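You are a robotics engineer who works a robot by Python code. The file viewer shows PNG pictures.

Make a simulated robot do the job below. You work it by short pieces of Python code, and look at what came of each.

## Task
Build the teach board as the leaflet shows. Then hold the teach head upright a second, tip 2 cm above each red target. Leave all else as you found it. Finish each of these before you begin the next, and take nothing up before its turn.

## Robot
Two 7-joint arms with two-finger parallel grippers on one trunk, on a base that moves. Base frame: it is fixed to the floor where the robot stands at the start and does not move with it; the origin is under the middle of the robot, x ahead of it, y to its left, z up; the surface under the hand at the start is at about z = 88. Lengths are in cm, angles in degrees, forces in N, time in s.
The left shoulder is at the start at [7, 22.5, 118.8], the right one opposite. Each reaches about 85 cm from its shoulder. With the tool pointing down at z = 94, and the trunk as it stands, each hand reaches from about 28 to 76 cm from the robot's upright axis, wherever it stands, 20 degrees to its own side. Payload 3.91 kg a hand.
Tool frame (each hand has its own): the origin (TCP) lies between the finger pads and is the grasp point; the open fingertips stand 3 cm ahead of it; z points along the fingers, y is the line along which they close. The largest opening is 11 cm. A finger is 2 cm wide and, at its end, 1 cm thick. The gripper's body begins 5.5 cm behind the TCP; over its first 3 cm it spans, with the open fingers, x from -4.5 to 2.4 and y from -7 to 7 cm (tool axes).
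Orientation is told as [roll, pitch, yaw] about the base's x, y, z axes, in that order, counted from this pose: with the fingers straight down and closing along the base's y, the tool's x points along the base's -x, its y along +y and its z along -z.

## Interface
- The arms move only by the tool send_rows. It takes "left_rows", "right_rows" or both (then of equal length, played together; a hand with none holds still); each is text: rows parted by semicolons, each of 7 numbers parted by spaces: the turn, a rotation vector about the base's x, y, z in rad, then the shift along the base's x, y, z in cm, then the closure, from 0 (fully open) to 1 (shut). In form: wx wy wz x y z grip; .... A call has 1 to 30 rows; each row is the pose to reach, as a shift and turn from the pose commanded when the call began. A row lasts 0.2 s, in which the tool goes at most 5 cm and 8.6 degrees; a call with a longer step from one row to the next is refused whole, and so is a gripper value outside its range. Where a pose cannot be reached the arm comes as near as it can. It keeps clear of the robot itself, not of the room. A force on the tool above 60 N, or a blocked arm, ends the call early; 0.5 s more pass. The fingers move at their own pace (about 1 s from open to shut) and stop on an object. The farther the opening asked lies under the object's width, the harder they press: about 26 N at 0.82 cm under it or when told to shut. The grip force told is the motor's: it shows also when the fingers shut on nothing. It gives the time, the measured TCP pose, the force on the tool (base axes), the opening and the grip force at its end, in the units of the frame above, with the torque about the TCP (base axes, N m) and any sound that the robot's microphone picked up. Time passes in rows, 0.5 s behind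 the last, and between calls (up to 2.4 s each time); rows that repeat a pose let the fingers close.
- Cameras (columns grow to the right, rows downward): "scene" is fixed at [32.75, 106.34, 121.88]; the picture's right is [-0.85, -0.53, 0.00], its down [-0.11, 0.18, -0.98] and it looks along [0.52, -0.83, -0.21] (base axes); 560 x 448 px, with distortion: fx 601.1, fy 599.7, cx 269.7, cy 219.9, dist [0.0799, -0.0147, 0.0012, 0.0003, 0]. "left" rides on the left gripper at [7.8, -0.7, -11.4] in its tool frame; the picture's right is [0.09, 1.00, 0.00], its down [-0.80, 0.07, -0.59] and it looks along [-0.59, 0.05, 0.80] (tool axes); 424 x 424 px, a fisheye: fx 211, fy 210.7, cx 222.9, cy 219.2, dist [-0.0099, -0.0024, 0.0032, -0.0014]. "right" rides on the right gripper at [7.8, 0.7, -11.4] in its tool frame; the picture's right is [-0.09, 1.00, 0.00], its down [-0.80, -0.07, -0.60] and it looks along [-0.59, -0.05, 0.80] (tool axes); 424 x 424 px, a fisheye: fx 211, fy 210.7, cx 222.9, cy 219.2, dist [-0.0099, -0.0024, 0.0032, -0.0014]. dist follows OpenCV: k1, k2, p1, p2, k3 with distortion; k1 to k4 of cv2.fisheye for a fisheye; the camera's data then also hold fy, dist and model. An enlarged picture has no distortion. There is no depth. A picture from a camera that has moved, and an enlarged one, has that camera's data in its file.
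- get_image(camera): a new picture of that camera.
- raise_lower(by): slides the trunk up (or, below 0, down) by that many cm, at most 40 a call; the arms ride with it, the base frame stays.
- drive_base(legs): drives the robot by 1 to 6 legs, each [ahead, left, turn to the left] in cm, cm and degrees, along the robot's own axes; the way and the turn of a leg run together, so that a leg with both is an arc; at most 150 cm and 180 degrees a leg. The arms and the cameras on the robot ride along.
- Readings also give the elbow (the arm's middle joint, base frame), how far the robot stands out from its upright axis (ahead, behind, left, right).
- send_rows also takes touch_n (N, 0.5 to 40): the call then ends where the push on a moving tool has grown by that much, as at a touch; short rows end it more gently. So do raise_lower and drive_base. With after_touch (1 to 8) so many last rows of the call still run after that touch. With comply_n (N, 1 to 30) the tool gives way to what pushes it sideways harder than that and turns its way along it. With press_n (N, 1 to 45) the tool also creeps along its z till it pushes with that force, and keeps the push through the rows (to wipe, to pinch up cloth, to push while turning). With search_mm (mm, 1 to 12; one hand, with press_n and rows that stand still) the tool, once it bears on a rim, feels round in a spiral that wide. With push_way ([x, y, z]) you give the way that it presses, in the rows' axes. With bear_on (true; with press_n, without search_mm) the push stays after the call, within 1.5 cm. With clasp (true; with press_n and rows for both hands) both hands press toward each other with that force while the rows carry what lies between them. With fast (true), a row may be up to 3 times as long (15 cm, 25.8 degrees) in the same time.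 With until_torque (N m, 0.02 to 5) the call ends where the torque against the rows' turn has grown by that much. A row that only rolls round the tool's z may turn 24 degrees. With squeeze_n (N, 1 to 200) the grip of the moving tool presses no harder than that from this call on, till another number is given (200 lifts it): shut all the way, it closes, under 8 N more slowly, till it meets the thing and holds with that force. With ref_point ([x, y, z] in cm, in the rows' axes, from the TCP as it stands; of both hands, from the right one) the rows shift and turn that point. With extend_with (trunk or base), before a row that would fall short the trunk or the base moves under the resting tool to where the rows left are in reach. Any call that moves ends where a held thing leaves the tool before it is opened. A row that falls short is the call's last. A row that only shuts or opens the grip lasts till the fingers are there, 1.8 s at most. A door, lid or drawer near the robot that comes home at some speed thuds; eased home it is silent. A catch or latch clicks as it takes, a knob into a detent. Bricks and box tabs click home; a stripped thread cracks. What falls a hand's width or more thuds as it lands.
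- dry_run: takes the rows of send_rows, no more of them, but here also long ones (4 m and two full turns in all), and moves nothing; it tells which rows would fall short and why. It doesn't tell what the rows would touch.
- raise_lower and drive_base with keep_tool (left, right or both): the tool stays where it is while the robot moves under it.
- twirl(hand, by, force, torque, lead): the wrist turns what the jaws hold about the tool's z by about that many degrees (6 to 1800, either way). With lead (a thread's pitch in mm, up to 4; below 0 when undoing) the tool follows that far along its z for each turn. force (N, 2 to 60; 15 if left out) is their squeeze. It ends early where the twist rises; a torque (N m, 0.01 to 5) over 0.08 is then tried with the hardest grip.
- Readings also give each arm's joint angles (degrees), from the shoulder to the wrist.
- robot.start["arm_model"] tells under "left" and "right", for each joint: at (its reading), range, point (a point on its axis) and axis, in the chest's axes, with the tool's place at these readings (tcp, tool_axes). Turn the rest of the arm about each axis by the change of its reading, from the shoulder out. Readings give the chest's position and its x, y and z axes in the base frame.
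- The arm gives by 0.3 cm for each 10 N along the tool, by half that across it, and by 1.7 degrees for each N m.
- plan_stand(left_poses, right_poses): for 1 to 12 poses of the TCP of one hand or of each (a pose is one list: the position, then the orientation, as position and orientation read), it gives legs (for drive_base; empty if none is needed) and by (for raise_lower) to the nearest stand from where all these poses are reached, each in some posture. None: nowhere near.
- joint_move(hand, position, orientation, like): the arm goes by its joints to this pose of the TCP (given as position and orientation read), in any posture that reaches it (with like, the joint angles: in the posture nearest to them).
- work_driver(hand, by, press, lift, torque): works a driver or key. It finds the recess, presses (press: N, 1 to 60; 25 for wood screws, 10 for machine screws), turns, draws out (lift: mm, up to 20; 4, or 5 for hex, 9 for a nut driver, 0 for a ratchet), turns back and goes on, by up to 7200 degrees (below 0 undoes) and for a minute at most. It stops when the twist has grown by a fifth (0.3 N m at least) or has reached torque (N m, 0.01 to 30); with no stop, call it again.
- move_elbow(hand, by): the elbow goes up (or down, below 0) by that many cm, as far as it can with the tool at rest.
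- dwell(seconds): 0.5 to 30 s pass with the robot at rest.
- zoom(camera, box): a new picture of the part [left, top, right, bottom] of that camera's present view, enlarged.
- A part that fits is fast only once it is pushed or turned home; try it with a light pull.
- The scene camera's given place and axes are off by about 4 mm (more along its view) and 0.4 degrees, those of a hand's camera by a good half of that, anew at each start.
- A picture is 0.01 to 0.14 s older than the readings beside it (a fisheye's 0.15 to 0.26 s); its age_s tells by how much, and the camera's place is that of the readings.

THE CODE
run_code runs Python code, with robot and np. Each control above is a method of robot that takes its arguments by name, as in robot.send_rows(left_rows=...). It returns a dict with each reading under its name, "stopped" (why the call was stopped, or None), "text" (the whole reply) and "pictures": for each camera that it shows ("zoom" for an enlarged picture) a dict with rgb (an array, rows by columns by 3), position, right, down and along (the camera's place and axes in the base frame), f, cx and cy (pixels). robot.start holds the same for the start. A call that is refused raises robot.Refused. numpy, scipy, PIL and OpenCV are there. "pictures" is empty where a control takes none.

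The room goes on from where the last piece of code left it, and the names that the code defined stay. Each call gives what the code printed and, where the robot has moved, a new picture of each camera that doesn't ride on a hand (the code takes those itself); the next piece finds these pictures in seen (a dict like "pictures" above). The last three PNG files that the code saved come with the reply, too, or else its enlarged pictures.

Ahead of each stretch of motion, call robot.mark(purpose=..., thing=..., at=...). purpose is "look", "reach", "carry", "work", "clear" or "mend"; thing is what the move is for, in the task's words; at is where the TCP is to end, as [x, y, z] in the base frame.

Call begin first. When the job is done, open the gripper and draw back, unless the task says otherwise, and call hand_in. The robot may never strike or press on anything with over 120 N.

Request:
begin()

```text
The code runs in /workdir/runs/start0.
t: 0.0
left_position: [35.01, 37.29, 119.92]
left_orientation: [-0.1, 0.0, 0.0]
left_force: [0.1, 0.4, -0.2]
left_torque: [-0.01, 0.0, 0.0]
left_finger_gap: 10.98
left_gripper_force: 0.1
left_joint angles: [9.8, 144.0, 8.7, 111.7, -83.9, 56.6, 114.5]
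left_elbow: [4.89, 39.85, 143.29]
right_position: [44.35, -1.0, 113.64]
right_orientation: [-0.1, 0.0, 0.1]
right_force: [0.6, 0.0, 0.2]
right_torque: [0.02, 0.0, -0.02]
right_finger_gap: 11.0
right_gripper_force: 0.1
right_joint angles: [156.8, 3.1, -133.9, 99.8, -39.3, 59.6, -172.2]
right_elbow: [19.93, -22.71, 145.76]
trunk travel left (down, up): [-68.3, 25.7]
robot x, y, heading: [0.11, -0.14, -0.3]
stands out: [48.8, 26.5, 47.7, 29.4]
chest position: [0.29, 0.16, 118.88]
chest axes: [[1.0, 0.0, -0.0029], [0.0, 1.0, -0.0015], [0.0029, 0.0015, 1.0]]
at 0 s; pictures: scene
```

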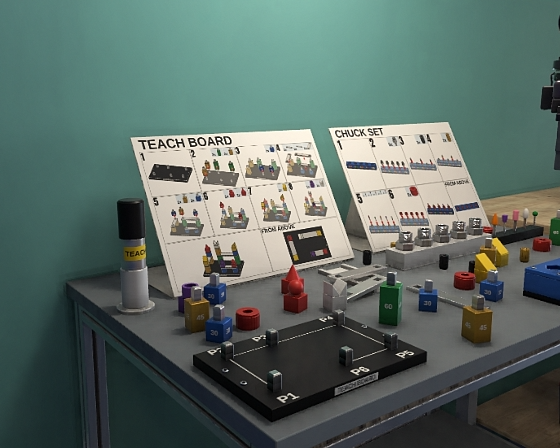

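```python
from PIL import Image
import cv2, json
def sv(p,name):
    Image.fromarray(np.asarray(p['rgb']).astype(np.uint8)).save(name)
print(robot.start.keys())
print(robot.start['text'] if 'text' in robot.start else '')
r=robot.zoom(camera='scene',box=[125,120,365,300]); z=r['pictures']['zoom']; print({k:v for k,v in z.items() if k!='rgb'}, z['rgb'].shape); sv(z,'z1.png')
r=robot.get_image(camera='left'); sv(r['pictures']['left'],'l.png');print({k:v for k,v in r['pictures']['left'].items() if k!='rgb'})
r=robot.get_image(camera='right'); sv(r['pictures']['right'],'r.png')
```

```text
dict_keys(['stopped', 'text', 't', 'left_position', 'left_orientation', 'left_force', 'left_torque', 'left_finger_gap', 'left_gripper_force', 'left_joint angles', 'left_elbow', 'right_position', 'right_orientation', 'right_force', 'right_torque', 'right_finger_gap', 'right_gripper_force', 'right_joint angles', 'right_elbow', 'trunk travel left (down, up)', 'robot x, y, heading', 'stands out', 'chest position', 'chest axes', 'pictures', 'arm_model'])
t: 0.0
left_position: [35.01, 37.29, 119.92]
left_orientation: [-0.1, 0.0, 0.0]
left_force: [0.1, 0.4, -0.2]
left_torque: [-0.01, 0.0, 0.0]
left_finger_gap: 10.98
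left_gripper_force: 0.1
left_joint angles: [9.8, 144.0, 8.7, 111.7, -83.9, 56.6, 114.5]
left_elbow: [4.89, 39.85, 143.29]
right_position: [44.35, -1.0, 113.64]
right_orientation: [-0.1, 0.0, 0.1]
right_force: [0.6, 0.0, 0.2]
right_torque: [0.02, 0.0, -0.02]
right_finger_gap: 11.0
right_gripper_force: 0.1
right_joint angles: [156.8, 3.1, -133.9, 99.8, -39.3, 59.6, -172.2]
right_elbow: [19.93, -22.71, 145.76]
trunk travel left (down, up): [-68.3, 25.7]
robot x, y, heading: [0.11, -0.14, -0.3]
stands out: [48.8, 26.5, 47.7, 29.4]
chest position: [0.29, 0.16, 118.88]
chest axes: [[1.0, 0.0, -0.0029], [0.0, 1.0, -0.0015], [0.0029, 0.0015, 1.0]]
{'position': array([ 32.75, 106.34, 121.88]), 'right': array([-0.8466, -0.5322,  0.    ]), 'down': array([-0.1112,  0.177 , -0.9779]), 'along': array([ 0.5204, -0.8279, -0.209 ]), 'f': 1407.6, 'cx': 337.2, 'cy': 245.9, 'age_s': 0.046} (445, 560, 3)
{'position': array([ 27.33,  36.78, 131.52]), 'right': array([-0.0887,  0.9961, -0.0025]), 'down': array([0.8017, 0.073 , 0.5933]), 'along': array([ 0.5912,  0.0507, -0.805 ]), 'f': 211.0, 'cx': 222.9, 'cy': 219.2, 'fy': 210.7, 'dist': array([-0.0099, -0.0024,  0.0032, -0.0014]), 'model': 'fisheye', 'age_s': 0.204}
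at 0 s; pictures: z1.png, l.png, r.png
```

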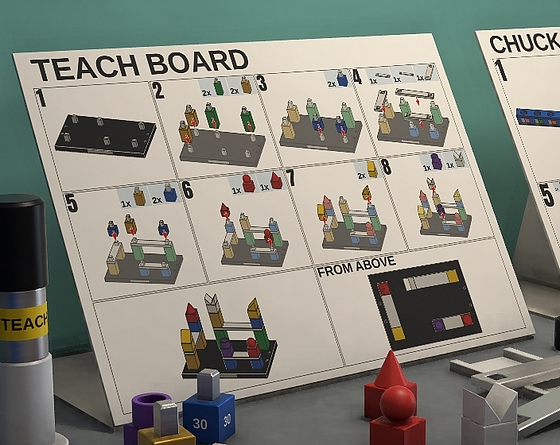

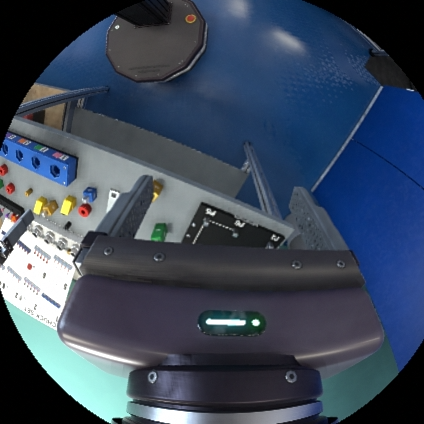

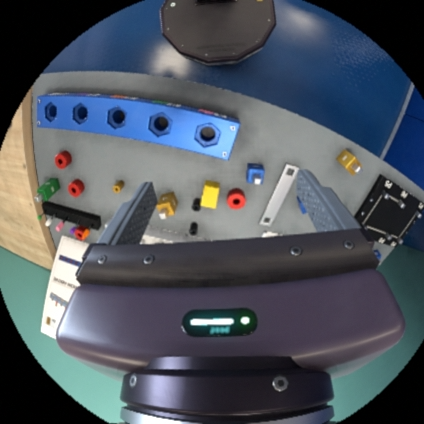

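```python
def zm(cam,box,name,scale=1):
    r=robot.zoom(camera=cam,box=box); z=r['pictures']['zoom']
    im=Image.fromarray(np.asarray(z['rgb']).astype(np.uint8))
    if scale!=1: im=im.resize((int(im.width*scale),int(im.height*scale)),Image.LANCZOS)
    im.save(name); return z
zm('scene',[135,145,235,200],'a.png',2)
zm('scene',[230,135,330,190],'b.png',2)
zm('scene',[150,185,250,245],'c.png',2)
```

```text
at 0 s; pictures: a.png, b.png, c.png
```

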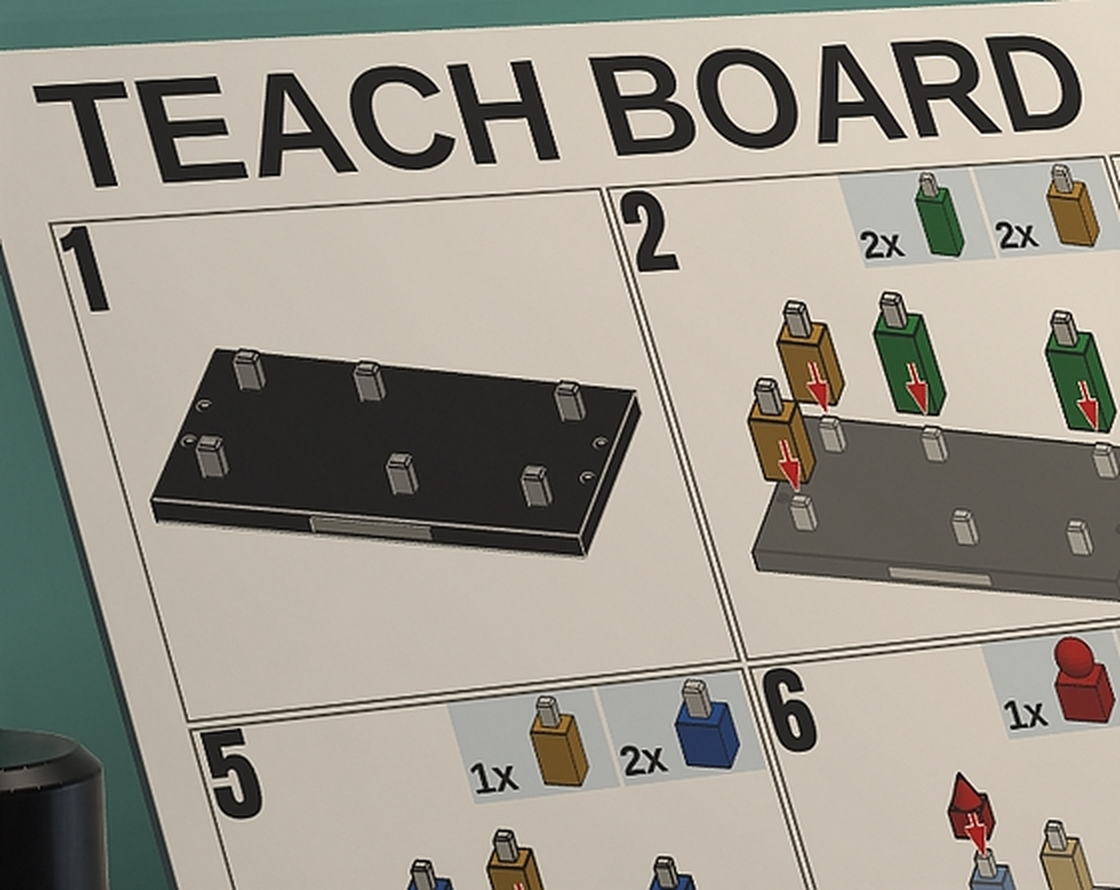

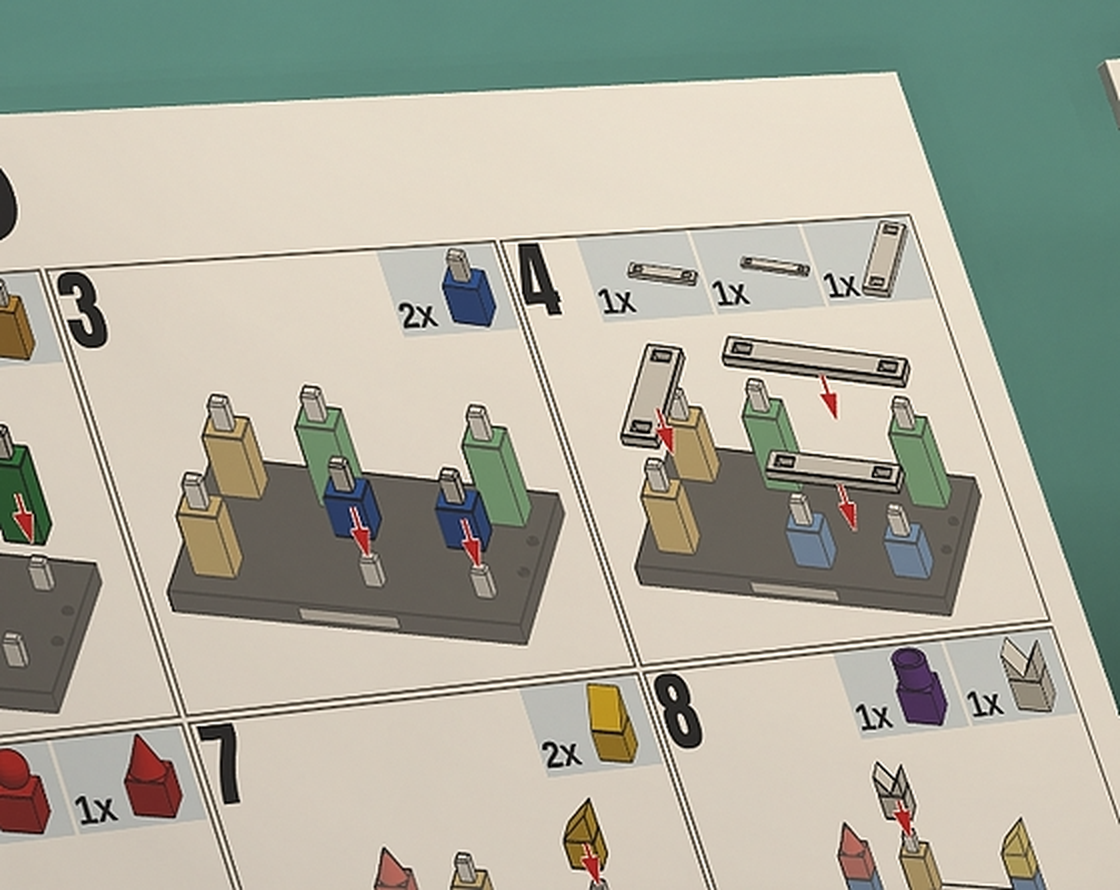

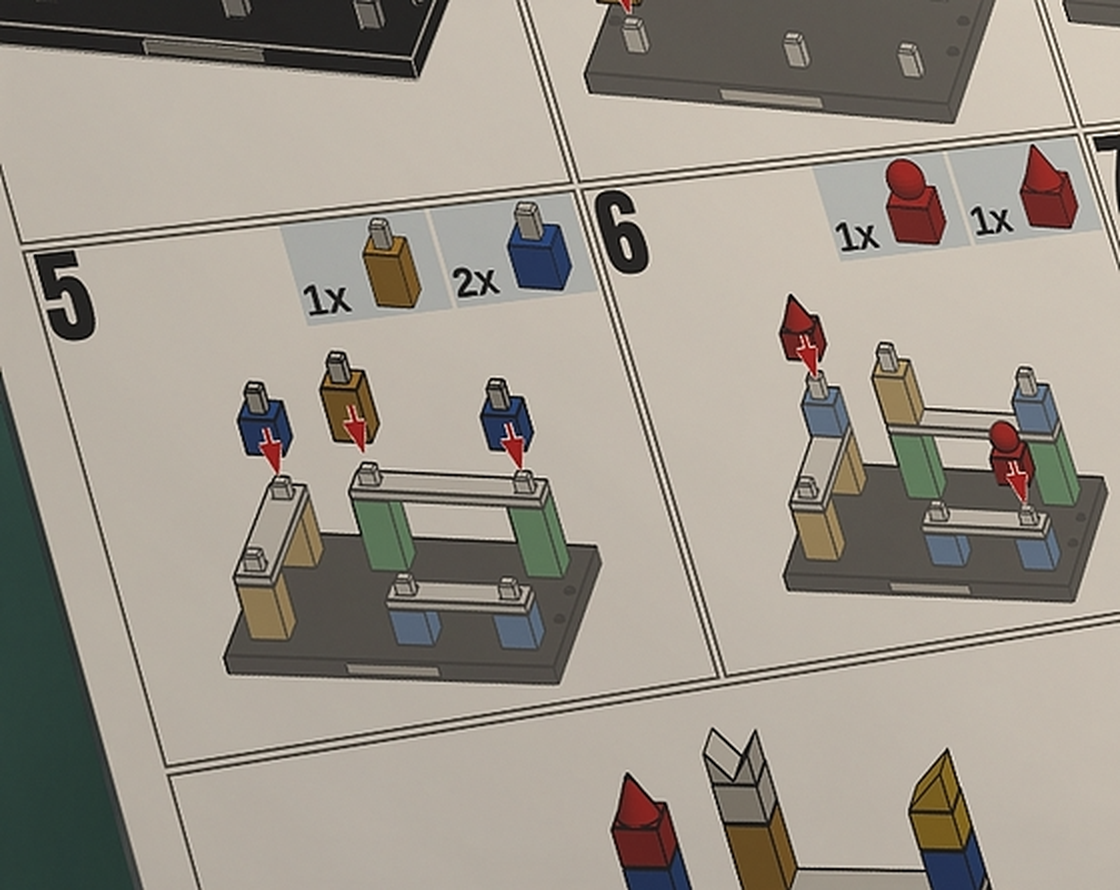

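```python
zm('scene',[245,175,345,230],'a.png',2)
zm('scene',[185,230,265,290],'b.png',2)
zm('scene',[260,215,350,275],'c.png',2)
```

```text
at 0 s; pictures: a.png, b.png, c.png
```

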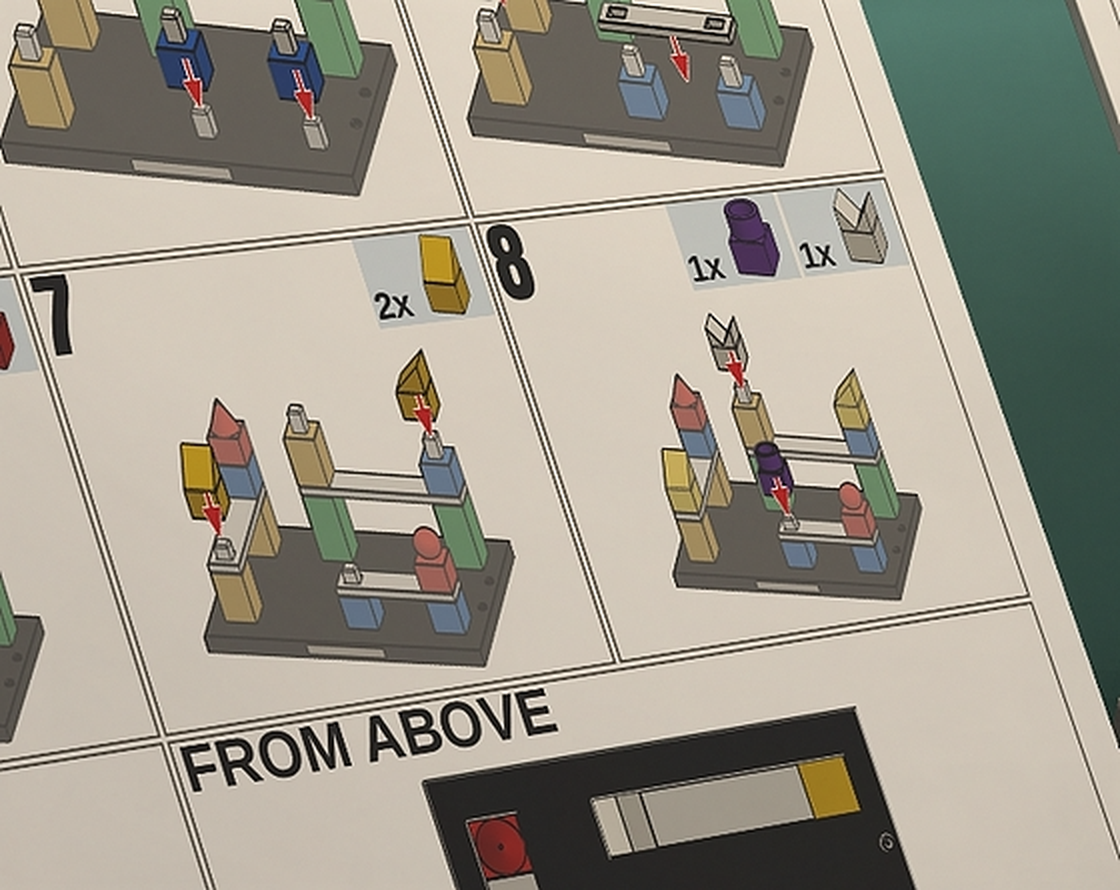

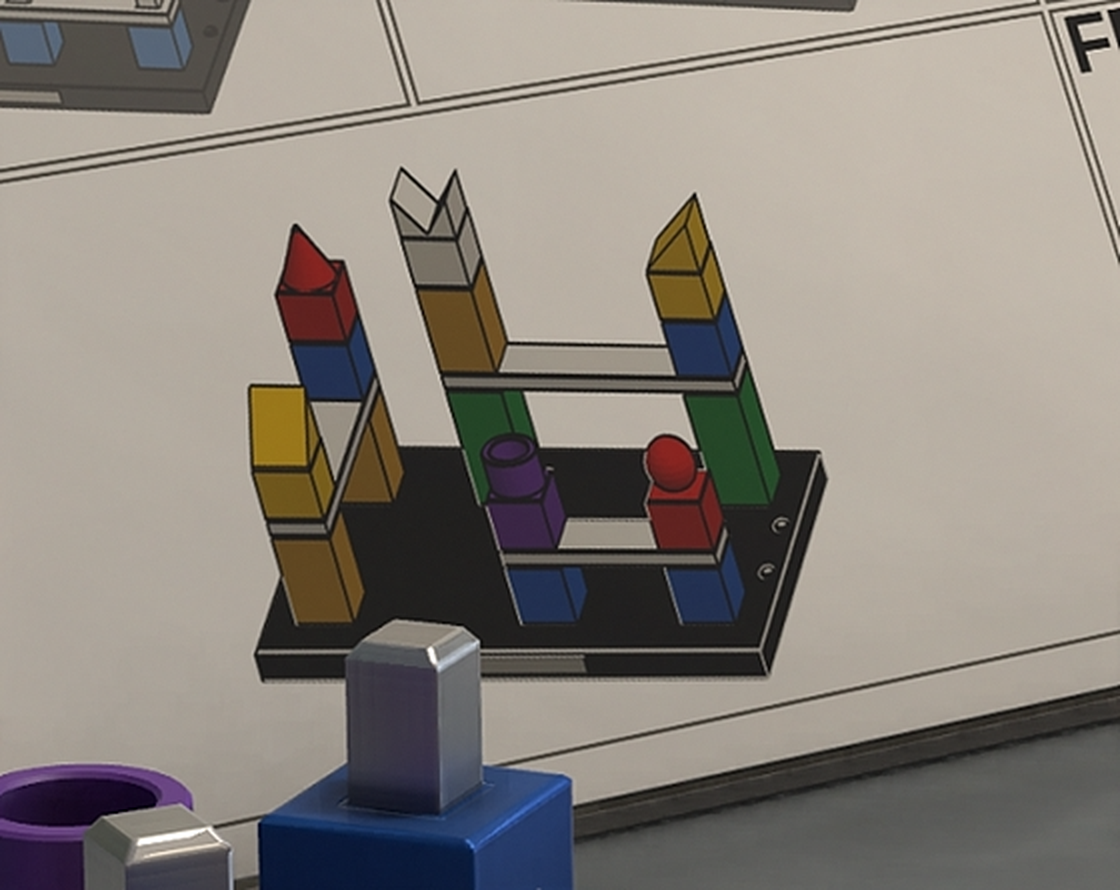

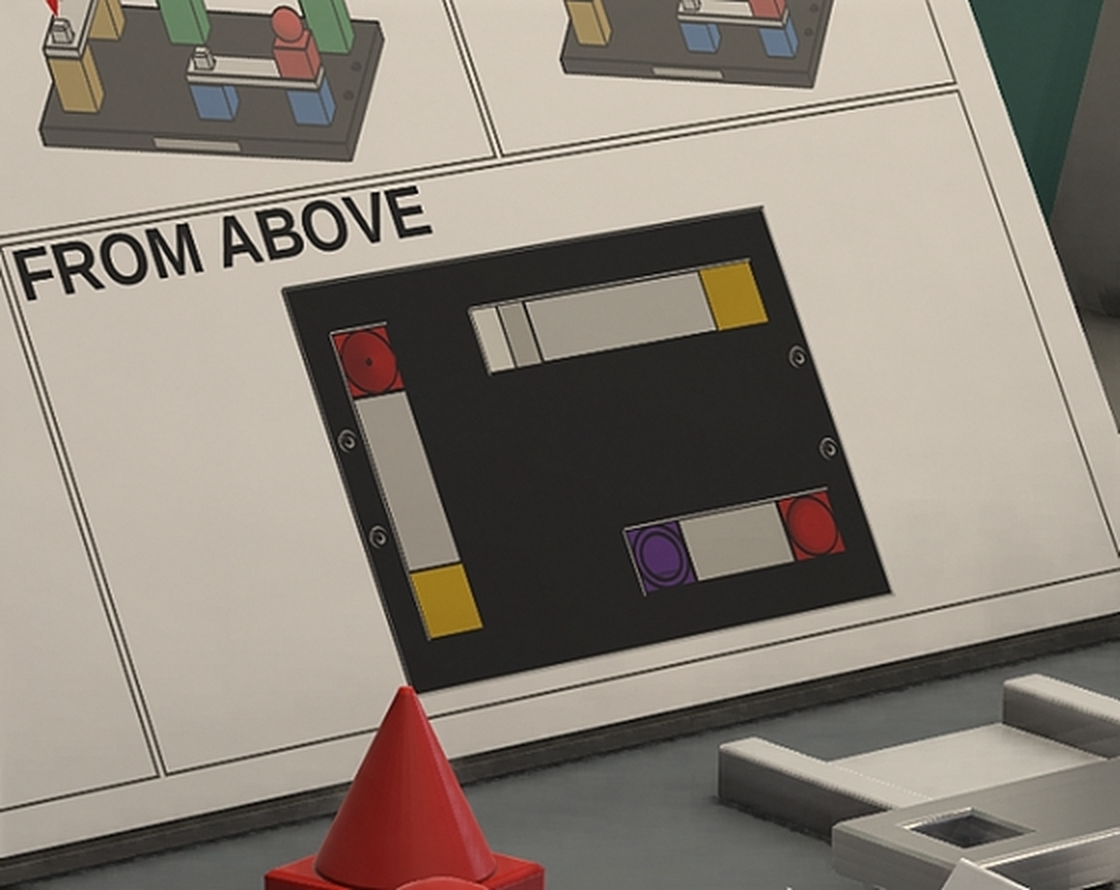

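```python
zm('scene',[100,185,300,345],'a.png',2)
zm('scene',[255,225,455,385],'b.png',2)
zm('scene',[380,190,560,350],'c.png',2)
```

```text
at 0 s; pictures: a.png, b.png, c.png
```

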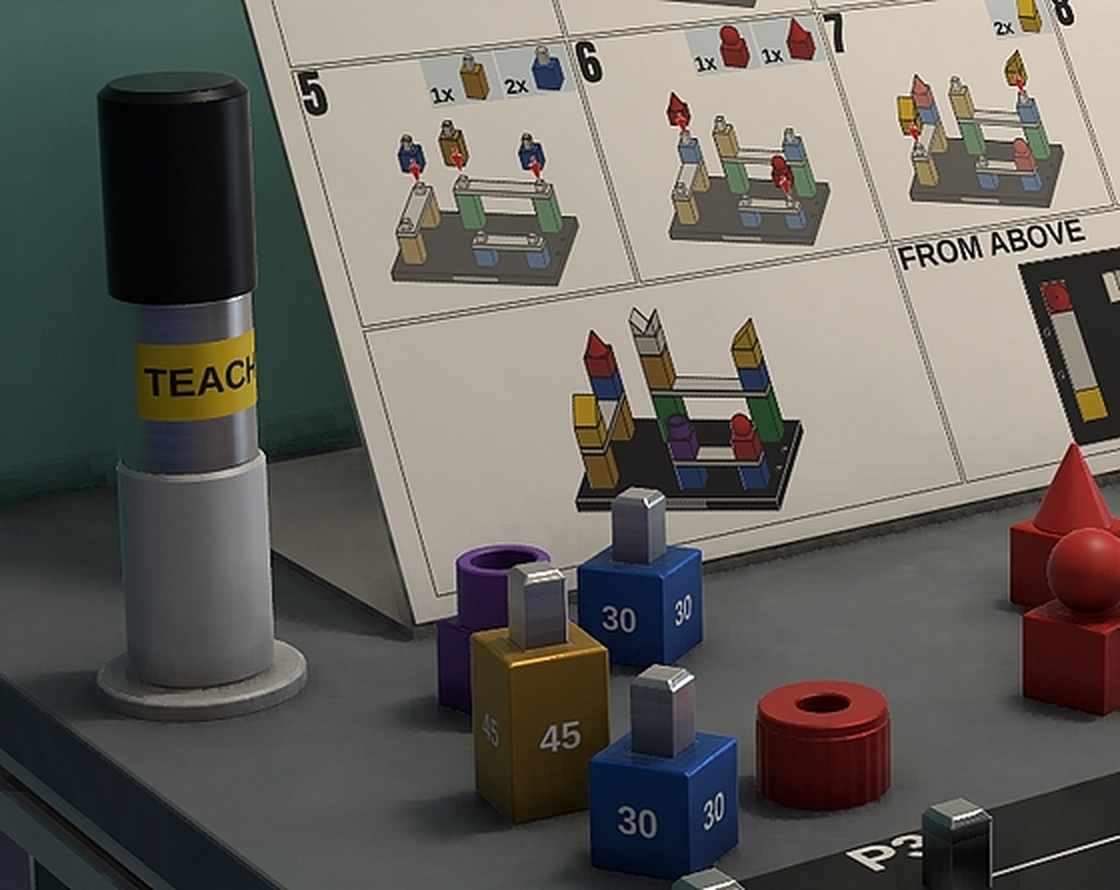

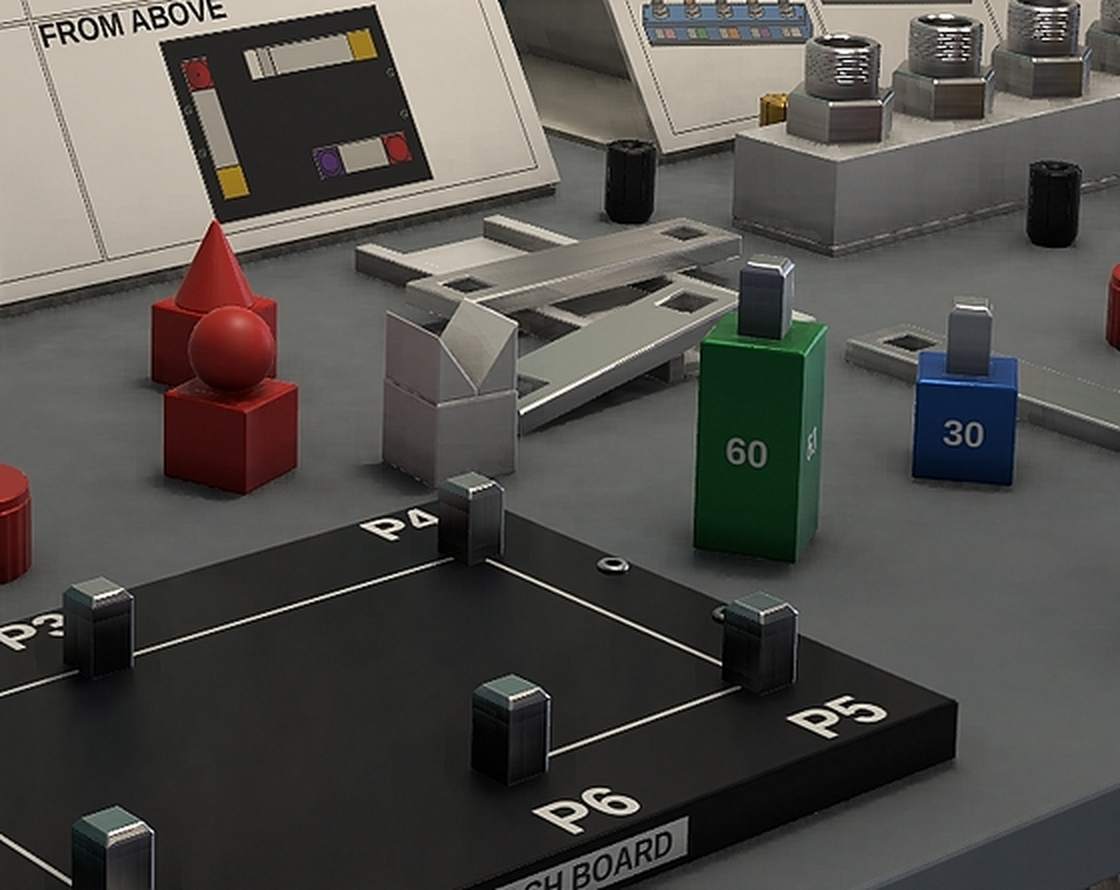

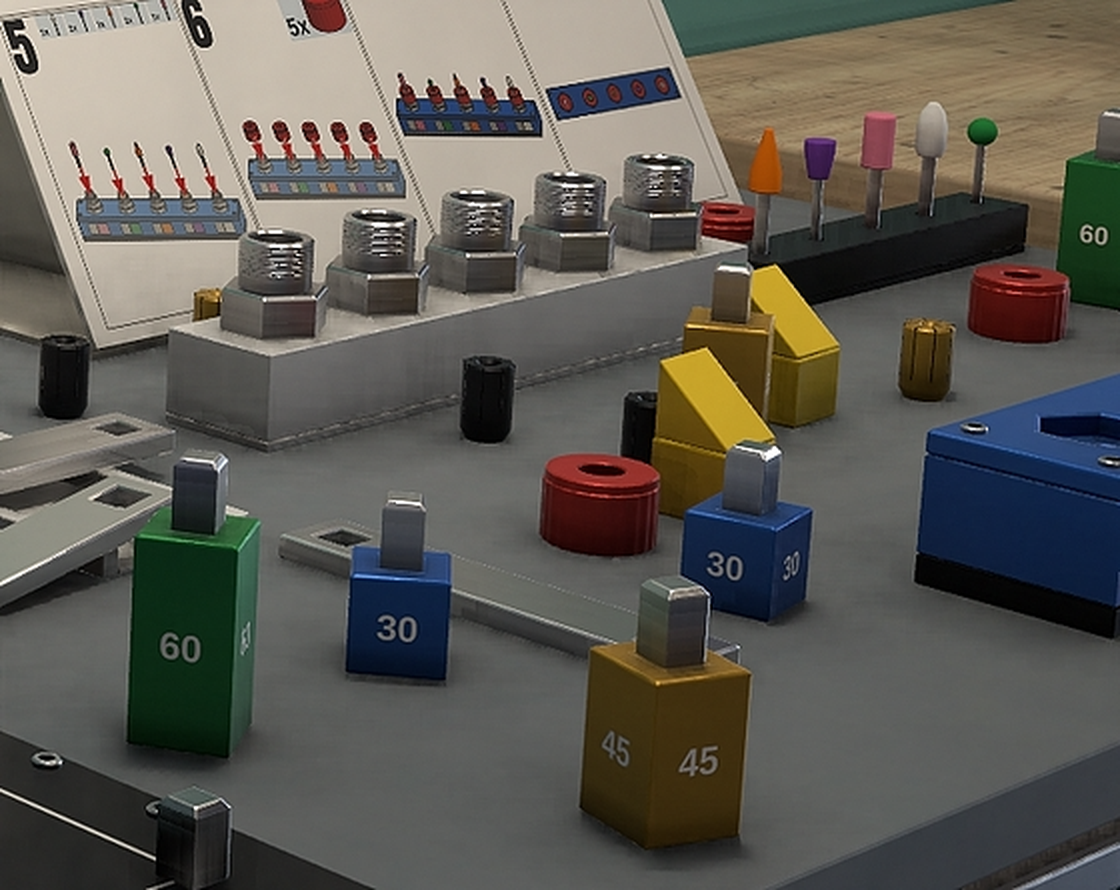

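```python
zm('scene',[185,290,435,435],'a.png',2)
zm('right',[30,80,250,260],'b.png',2)
zm('right',[200,110,424,290],'c.png',2)
```

```text
at 0 s; pictures: a.png, b.png, c.png
```

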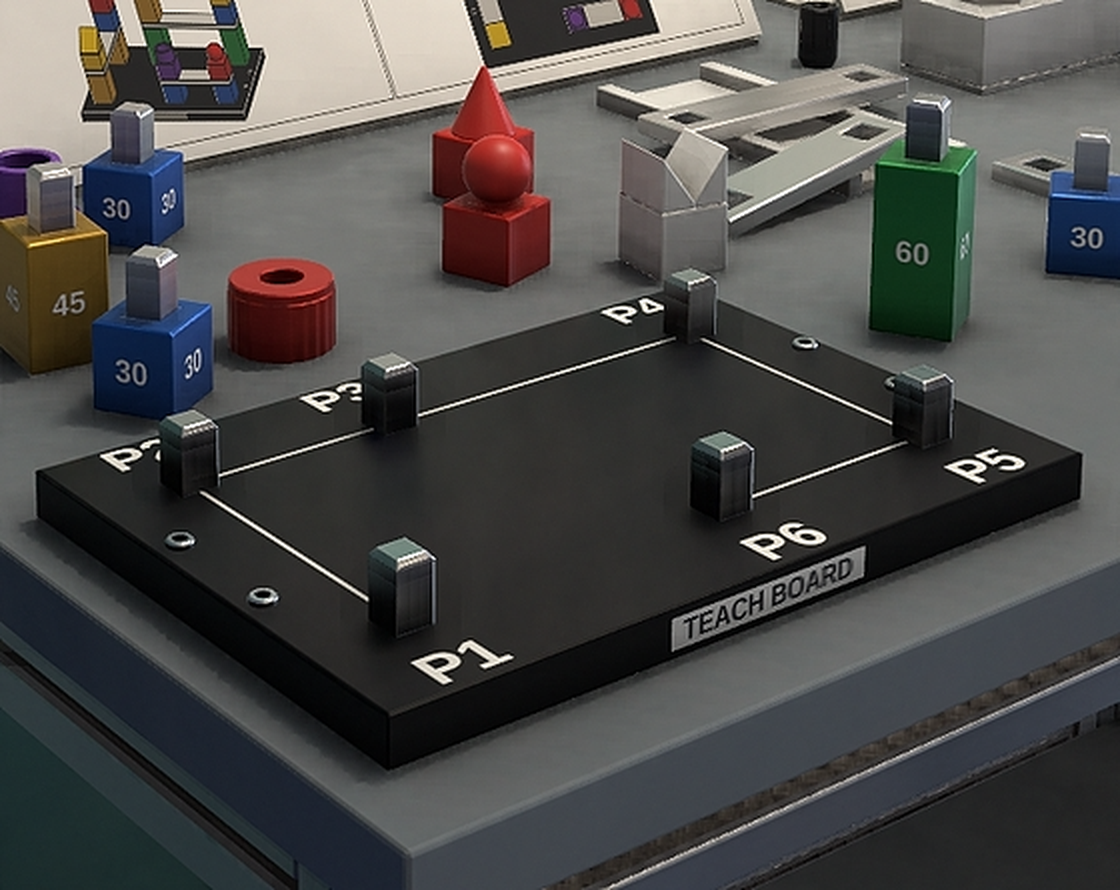

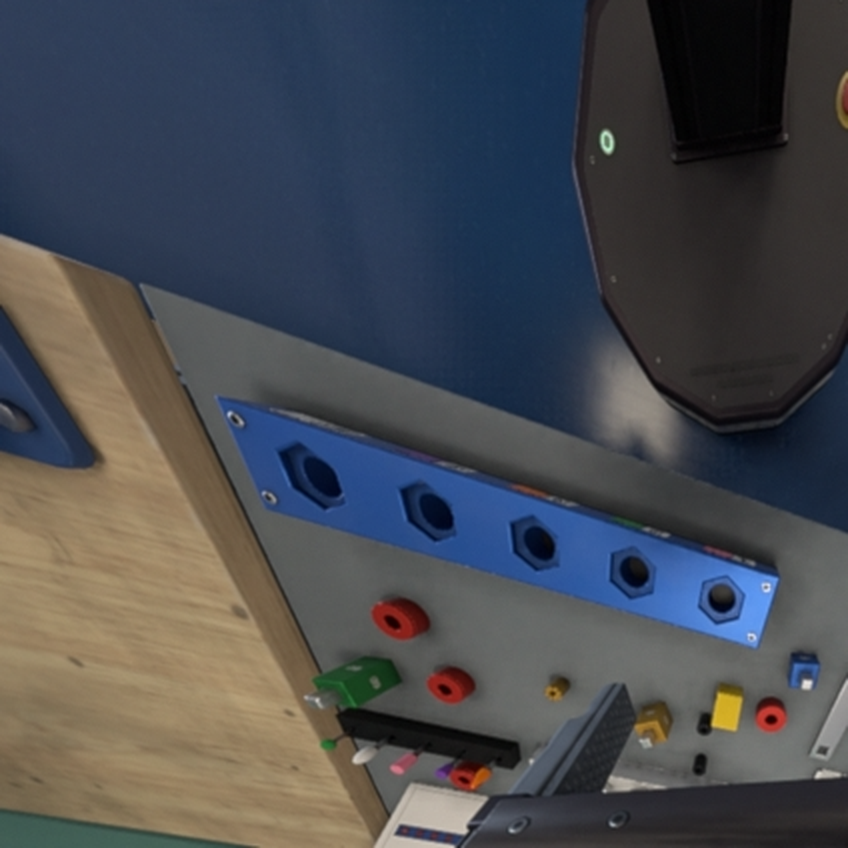

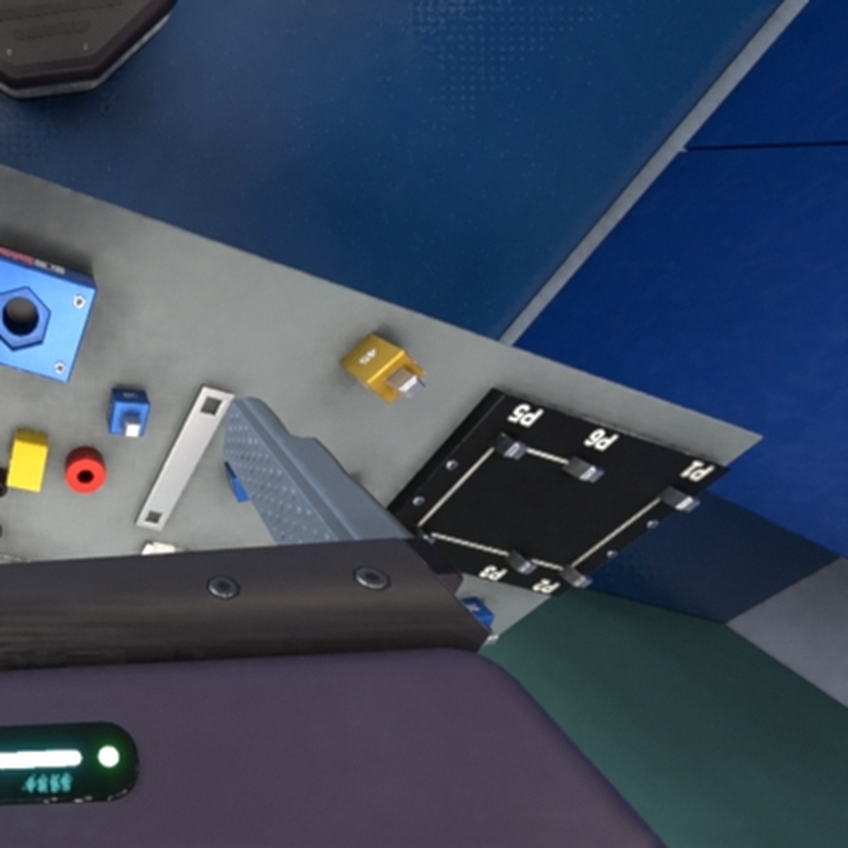

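```python
zm('scene',[310,250,400,320],'a.png',2)
zm('scene',[470,200,560,275],'b.png',2)
zm('left',[0,110,300,290],'c.png',2)
```

```text
at 0 s; pictures: a.png, b.png, c.png
```

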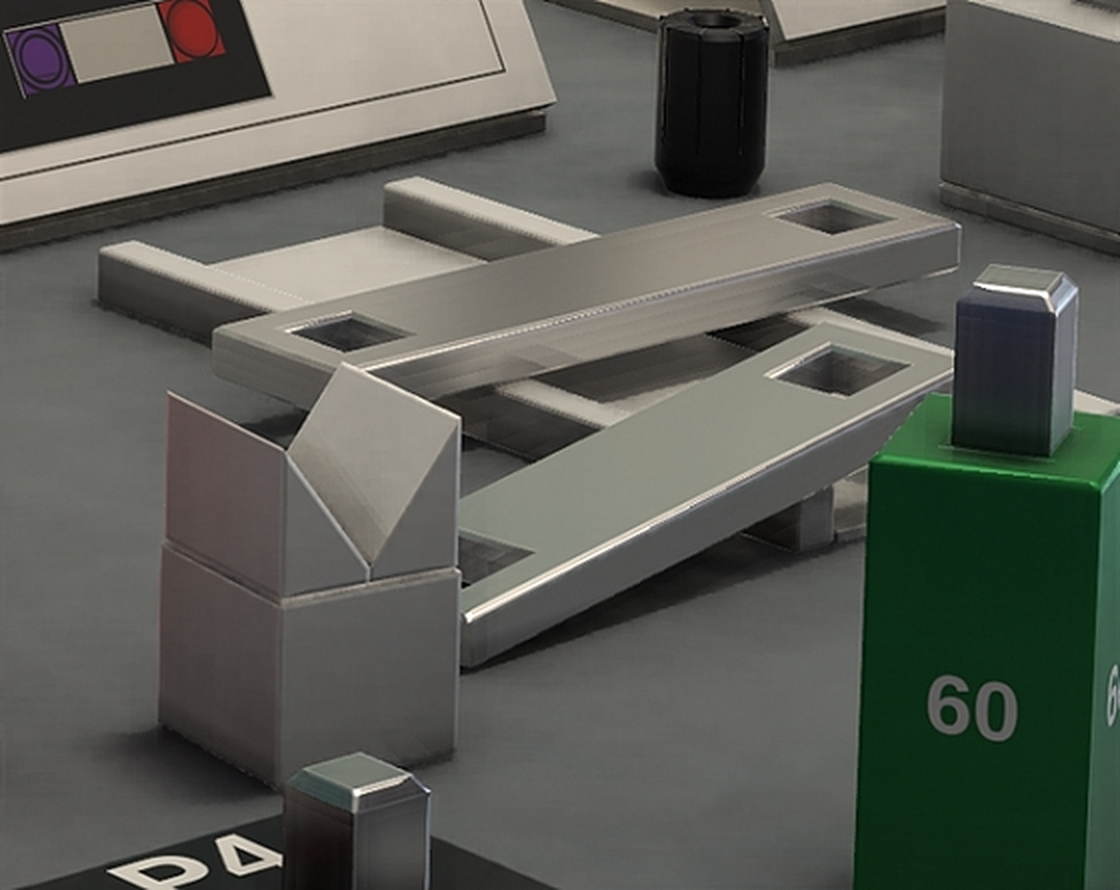

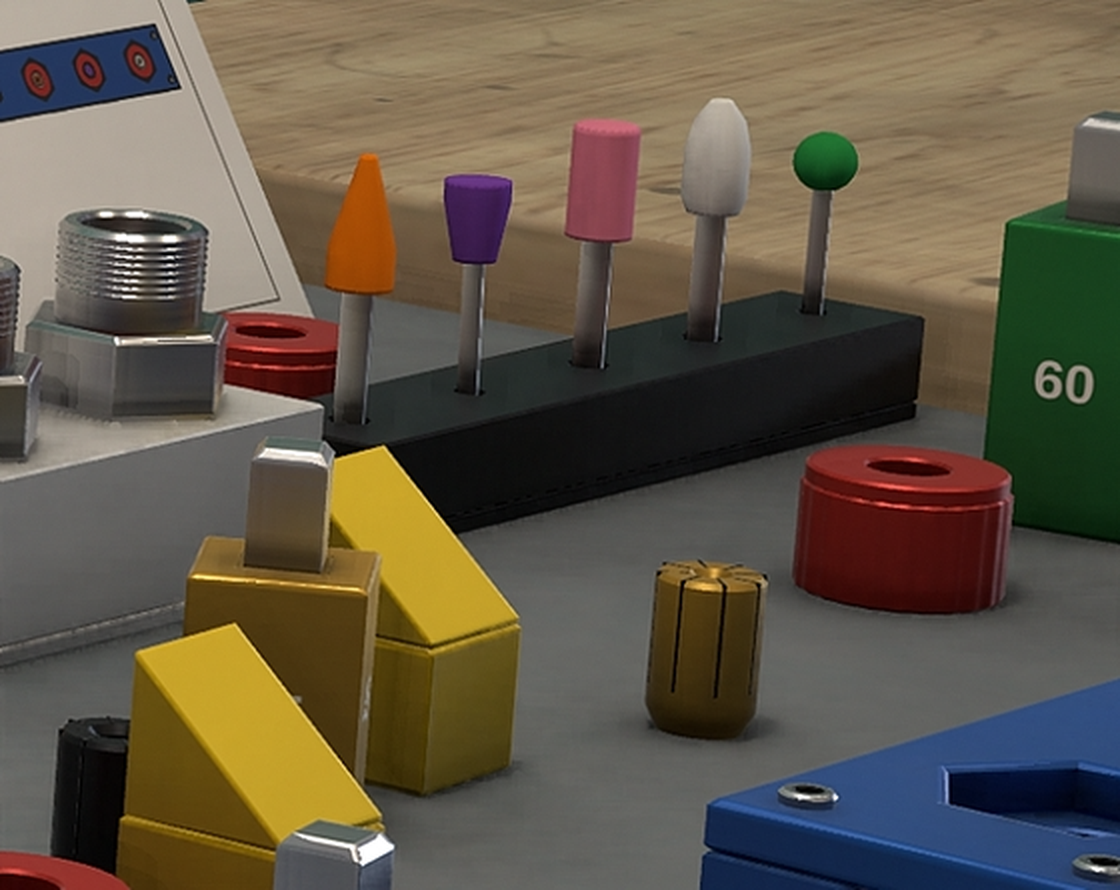

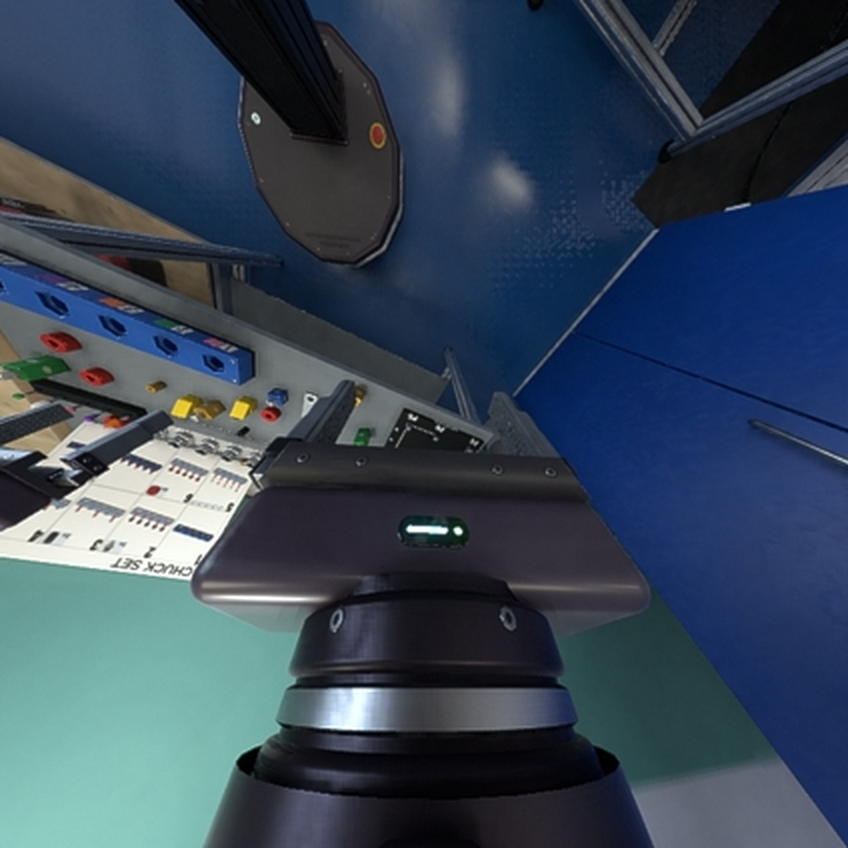

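```python
from PIL import ImageDraw
from scipy.spatial.transform import Rotation as Rot
from scipy.optimize import least_squares
A=np.array
def camR(p):
    R=np.stack([A(p['right'],float),A(p['down'],float),A(p['along'],float)],1)
    U,_,Vt=np.linalg.svd(R); return U@Vt
def ray(p,u,v):
    R=camR(p); fy=p.get('fy',p['f'])
    if p.get('model')=='fisheye':
        K=A([[p['f'],0,p['cx']],[0,fy,p['cy']],[0,0,1.]])
        x=(u-p['cx'])/p['f']; y=(v-p['cy'])/fy; rd=np.hypot(x,y); th=rd; k=p['dist']
        for _ in range(20):
            th=rd/(1+k[0]*th**2+k[1]*th**4+k[2]*th**6+k[3]*th**8)
        d=A([x/rd*np.sin(th),y/rd*np.sin(th),np.cos(th)])
    elif 'dist' in p:
        K=A([[p['f'],0,p['cx']],[0,fy,p['cy']],[0,0,1.]])
        q=cv2.undistortPoints(A([[[u,v]]],float),K,A(p['dist'],float))[0,0]; d=A([q[0],q[1],1.])
    else: d=A([(u-p['cx'])/p['f'],(v-p['cy'])/fy,1.])
    d=R@d; return A(p['position'],float),d/np.linalg.norm(d)
def proj(p,X):
    X=np.atleast_2d(A(X,float)); c=(X-A(p['position']))@camR(p); fy=p.get('fy',p['f'])
    if p.get('model')=='fisheye':
        r=np.hypot(c[:,0],c[:,1]); th=np.arctan2(r,c[:,2]); k=p['dist']
        td=th*(1+k[0]*th**2+k[1]*th**4+k[2]*th**6+k[3]*th**8)
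        x=c[:,0]/r*td; y=c[:,1]/r*td
    else:
        x=c[:,0]/c[:,2]; y=c[:,1]/c[:,2]
        if 'dist' in p:
            k=p['dist']; r2=x*x+y*y; s=1+k[0]*r2+k[1]*r2**2+k[4]*r2**3
            x,y=x*s+2*k[2]*x*y+k[3]*(r2+2*x*x), y*s+k[2]*(r2+2*y*y)+2*k[3]*x*y
    return np.stack([x*p['f']+p['cx'],y*fy+p['cy']],1)
def onz(p,u,v,z):
    o,d=ray(p,u,v); return o+d*(z-o[2])/d[2]
def tri(*obs):
    M=np.zeros((3,3)); b=np.zeros(3); rs=[]
    for p,u,v in obs:
        o,d=ray(p,u,v); P=np.eye(3)-np.outer(d,d); M+=P; b+=P@o; rs.append((o,P))
    X=np.linalg.solve(M,b); return X,[float(np.linalg.norm(P@(X-o))) for o,P in rs]
def scl(p,s):
    q=dict(p); im=Image.fromarray(np.asarray(p['rgb']).astype(np.uint8))
    im=im.resize((int(im.width*s),int(im.height*s)),Image.LANCZOS); q['rgb']=np.asarray(im)
    q['f']=p['f']*s; 
    if 'fy' in p: q['fy']=p['fy']*s
    q['cx']=(p['cx']+.5)*s-.5; q['cy']=(p['cy']+.5)*s-.5; return q
def Z(cam,box,name=None,s=2):
    z=robot.zoom(camera=cam,box=[int(round(b)) for b in box])['pictures']['zoom']; z=scl(z,s)
    if name: sv(z,name)
    return z
np.set_printoptions(precision=2,suppress=True,linewidth=150)
S_board=Z('scene',[185,290,435,435],'a.png')
R_b=Z('right',[330,160,424,254],'b.png')
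R_m=Z('right',[190,140,310,260],'c.png')
for q in (S_board,R_b,R_m): print({k:v for k,v in q.items() if k!='rgb'})
S0=robot.get_image(camera='scene')['pictures']['scene']; R0=robot.get_image(camera='right')['pictures']['right']; L0=robot.get_image(camera='left')['pictures']['left']
```

```text
{'position': array([ 32.75, 106.34, 121.88]), 'right': array([-0.85, -0.53,  0.  ]), 'down': array([-0.11,  0.18, -0.98]), 'along': array([ 0.52, -0.83, -0.21]), 'f': 2709.2, 'cx': 380.9, 'cy': -134.3, 'age_s': 0.046}
{'position': array([ 36.68,  -0.37, 124.94]), 'right': array([ 0.09,  1.  , -0.  ]), 'down': array([ 0.8 , -0.07,  0.59]), 'along': array([ 0.59, -0.05, -0.8 ]), 'f': 893.2, 'cx': -498.9, 'cy': 509.5, 'age_s': 0.229}
{'position': array([ 36.68,  -0.37, 124.94]), 'right': array([ 0.09,  1.  , -0.  ]), 'down': array([ 0.8 , -0.07,  0.59]), 'along': array([ 0.59, -0.05, -0.8 ]), 'f': 1344.2, 'cx': 223.5, 'cy': 567.5, 'age_s': 0.229}
at 0 s; pictures: a.png, b.png, c.png
```

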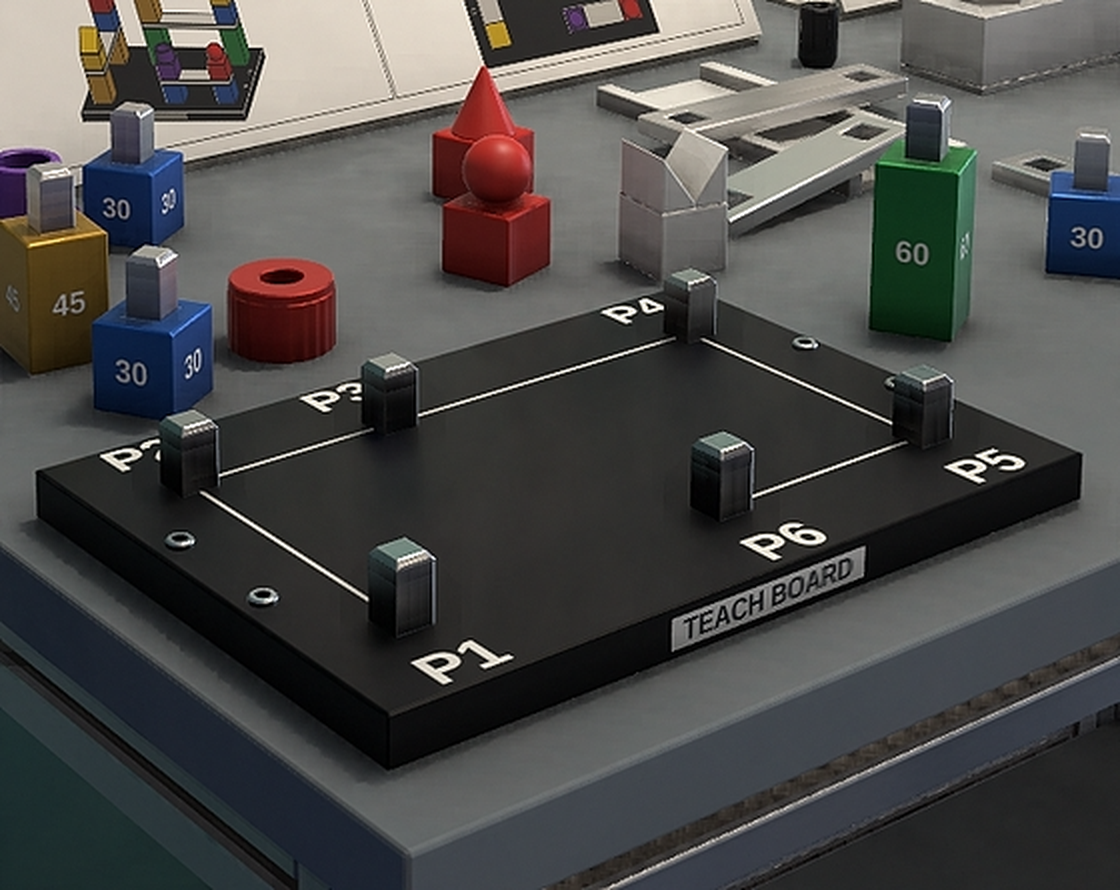

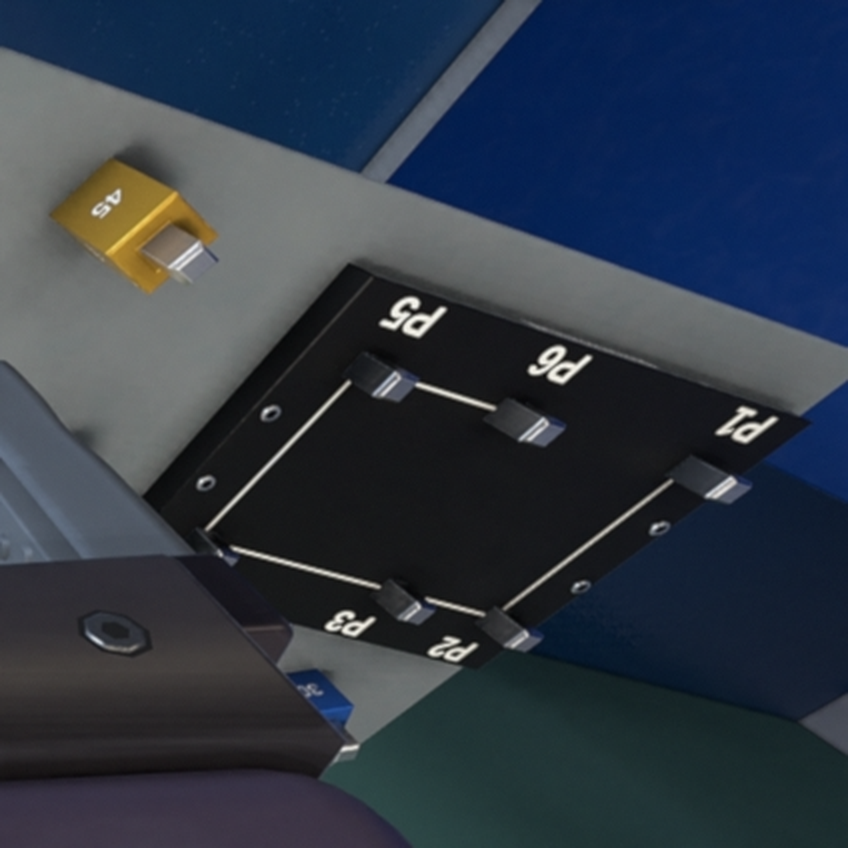

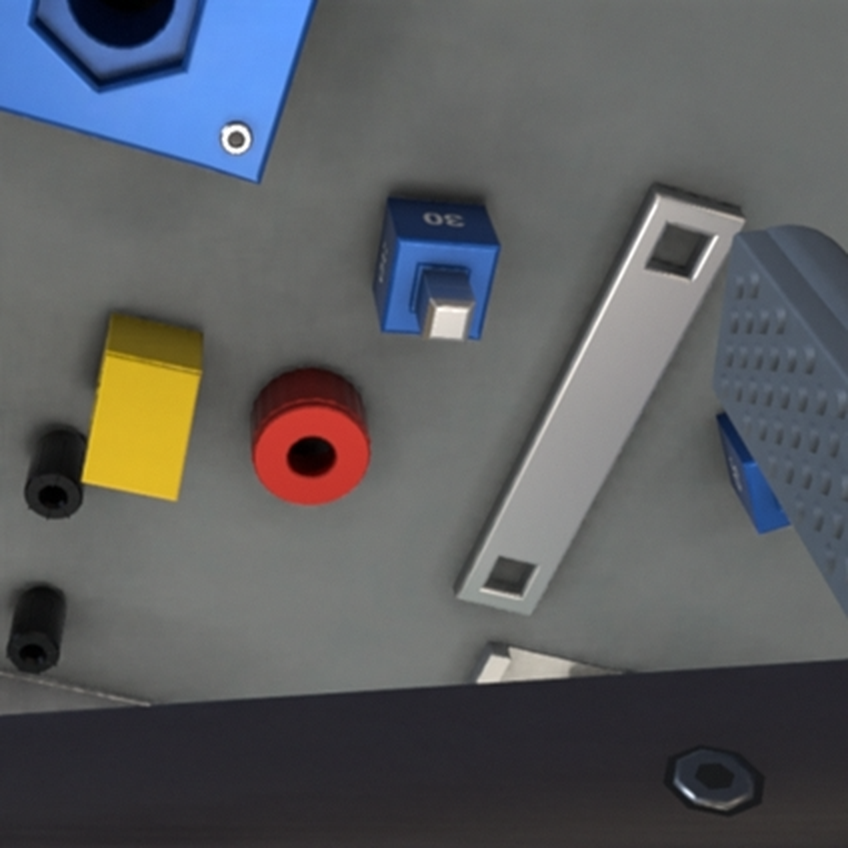

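```python
pairs={'cornerP5top':((1081,453),(373,273)),'cornerP1top':((388,714),(811,421)),'cornerP2top':((36,471),(480,670)),
'scrL1':((262,595),(659,527)),'scrL2':((179,539),(581,587)),'scrR2':((805,342),(206,483)),
'P1top':((402,544),(738,489)),'P6top':((722,437),(550,433)),'P5top':((923,370),(402,387)),'P3top':((390,358),(421,612)),'P2top':((189,415),(530,640))}
for k,(a,b) in pairs.items():
    X,e=tri((S_board,*a),(R_b,*b)); print(k,X,np.round(e,2))
```

```text
cornerP5top [54.12 34.45 89.16] [0.17 0.17]
cornerP1top [63.09 57.64 89.4 ] [0.1 0.1]
cornerP2top [78.75 51.47 89.39] [0.08 0.08]
scrL1 [68.81 54.57 89.54] [0.05 0.05]
scrL2 [72.55 53.08 89.55] [0.03 0.03]
scrR2 [64.16 31.27 89.38] [0.01 0.01]
P1top [65.12 53.73 91.49] [0.12 0.12]
P6top [61.27 43.51 91.4 ] [0.1 0.1]
P5top [58.41 36.02 91.31] [0.13 0.13]
P3top [71.94 43.44 91.34] [0.05 0.05]
P2top [74.4  49.99 91.42] [0.04 0.04]
at 0 s; pictures: none, as the robot has not moved
```

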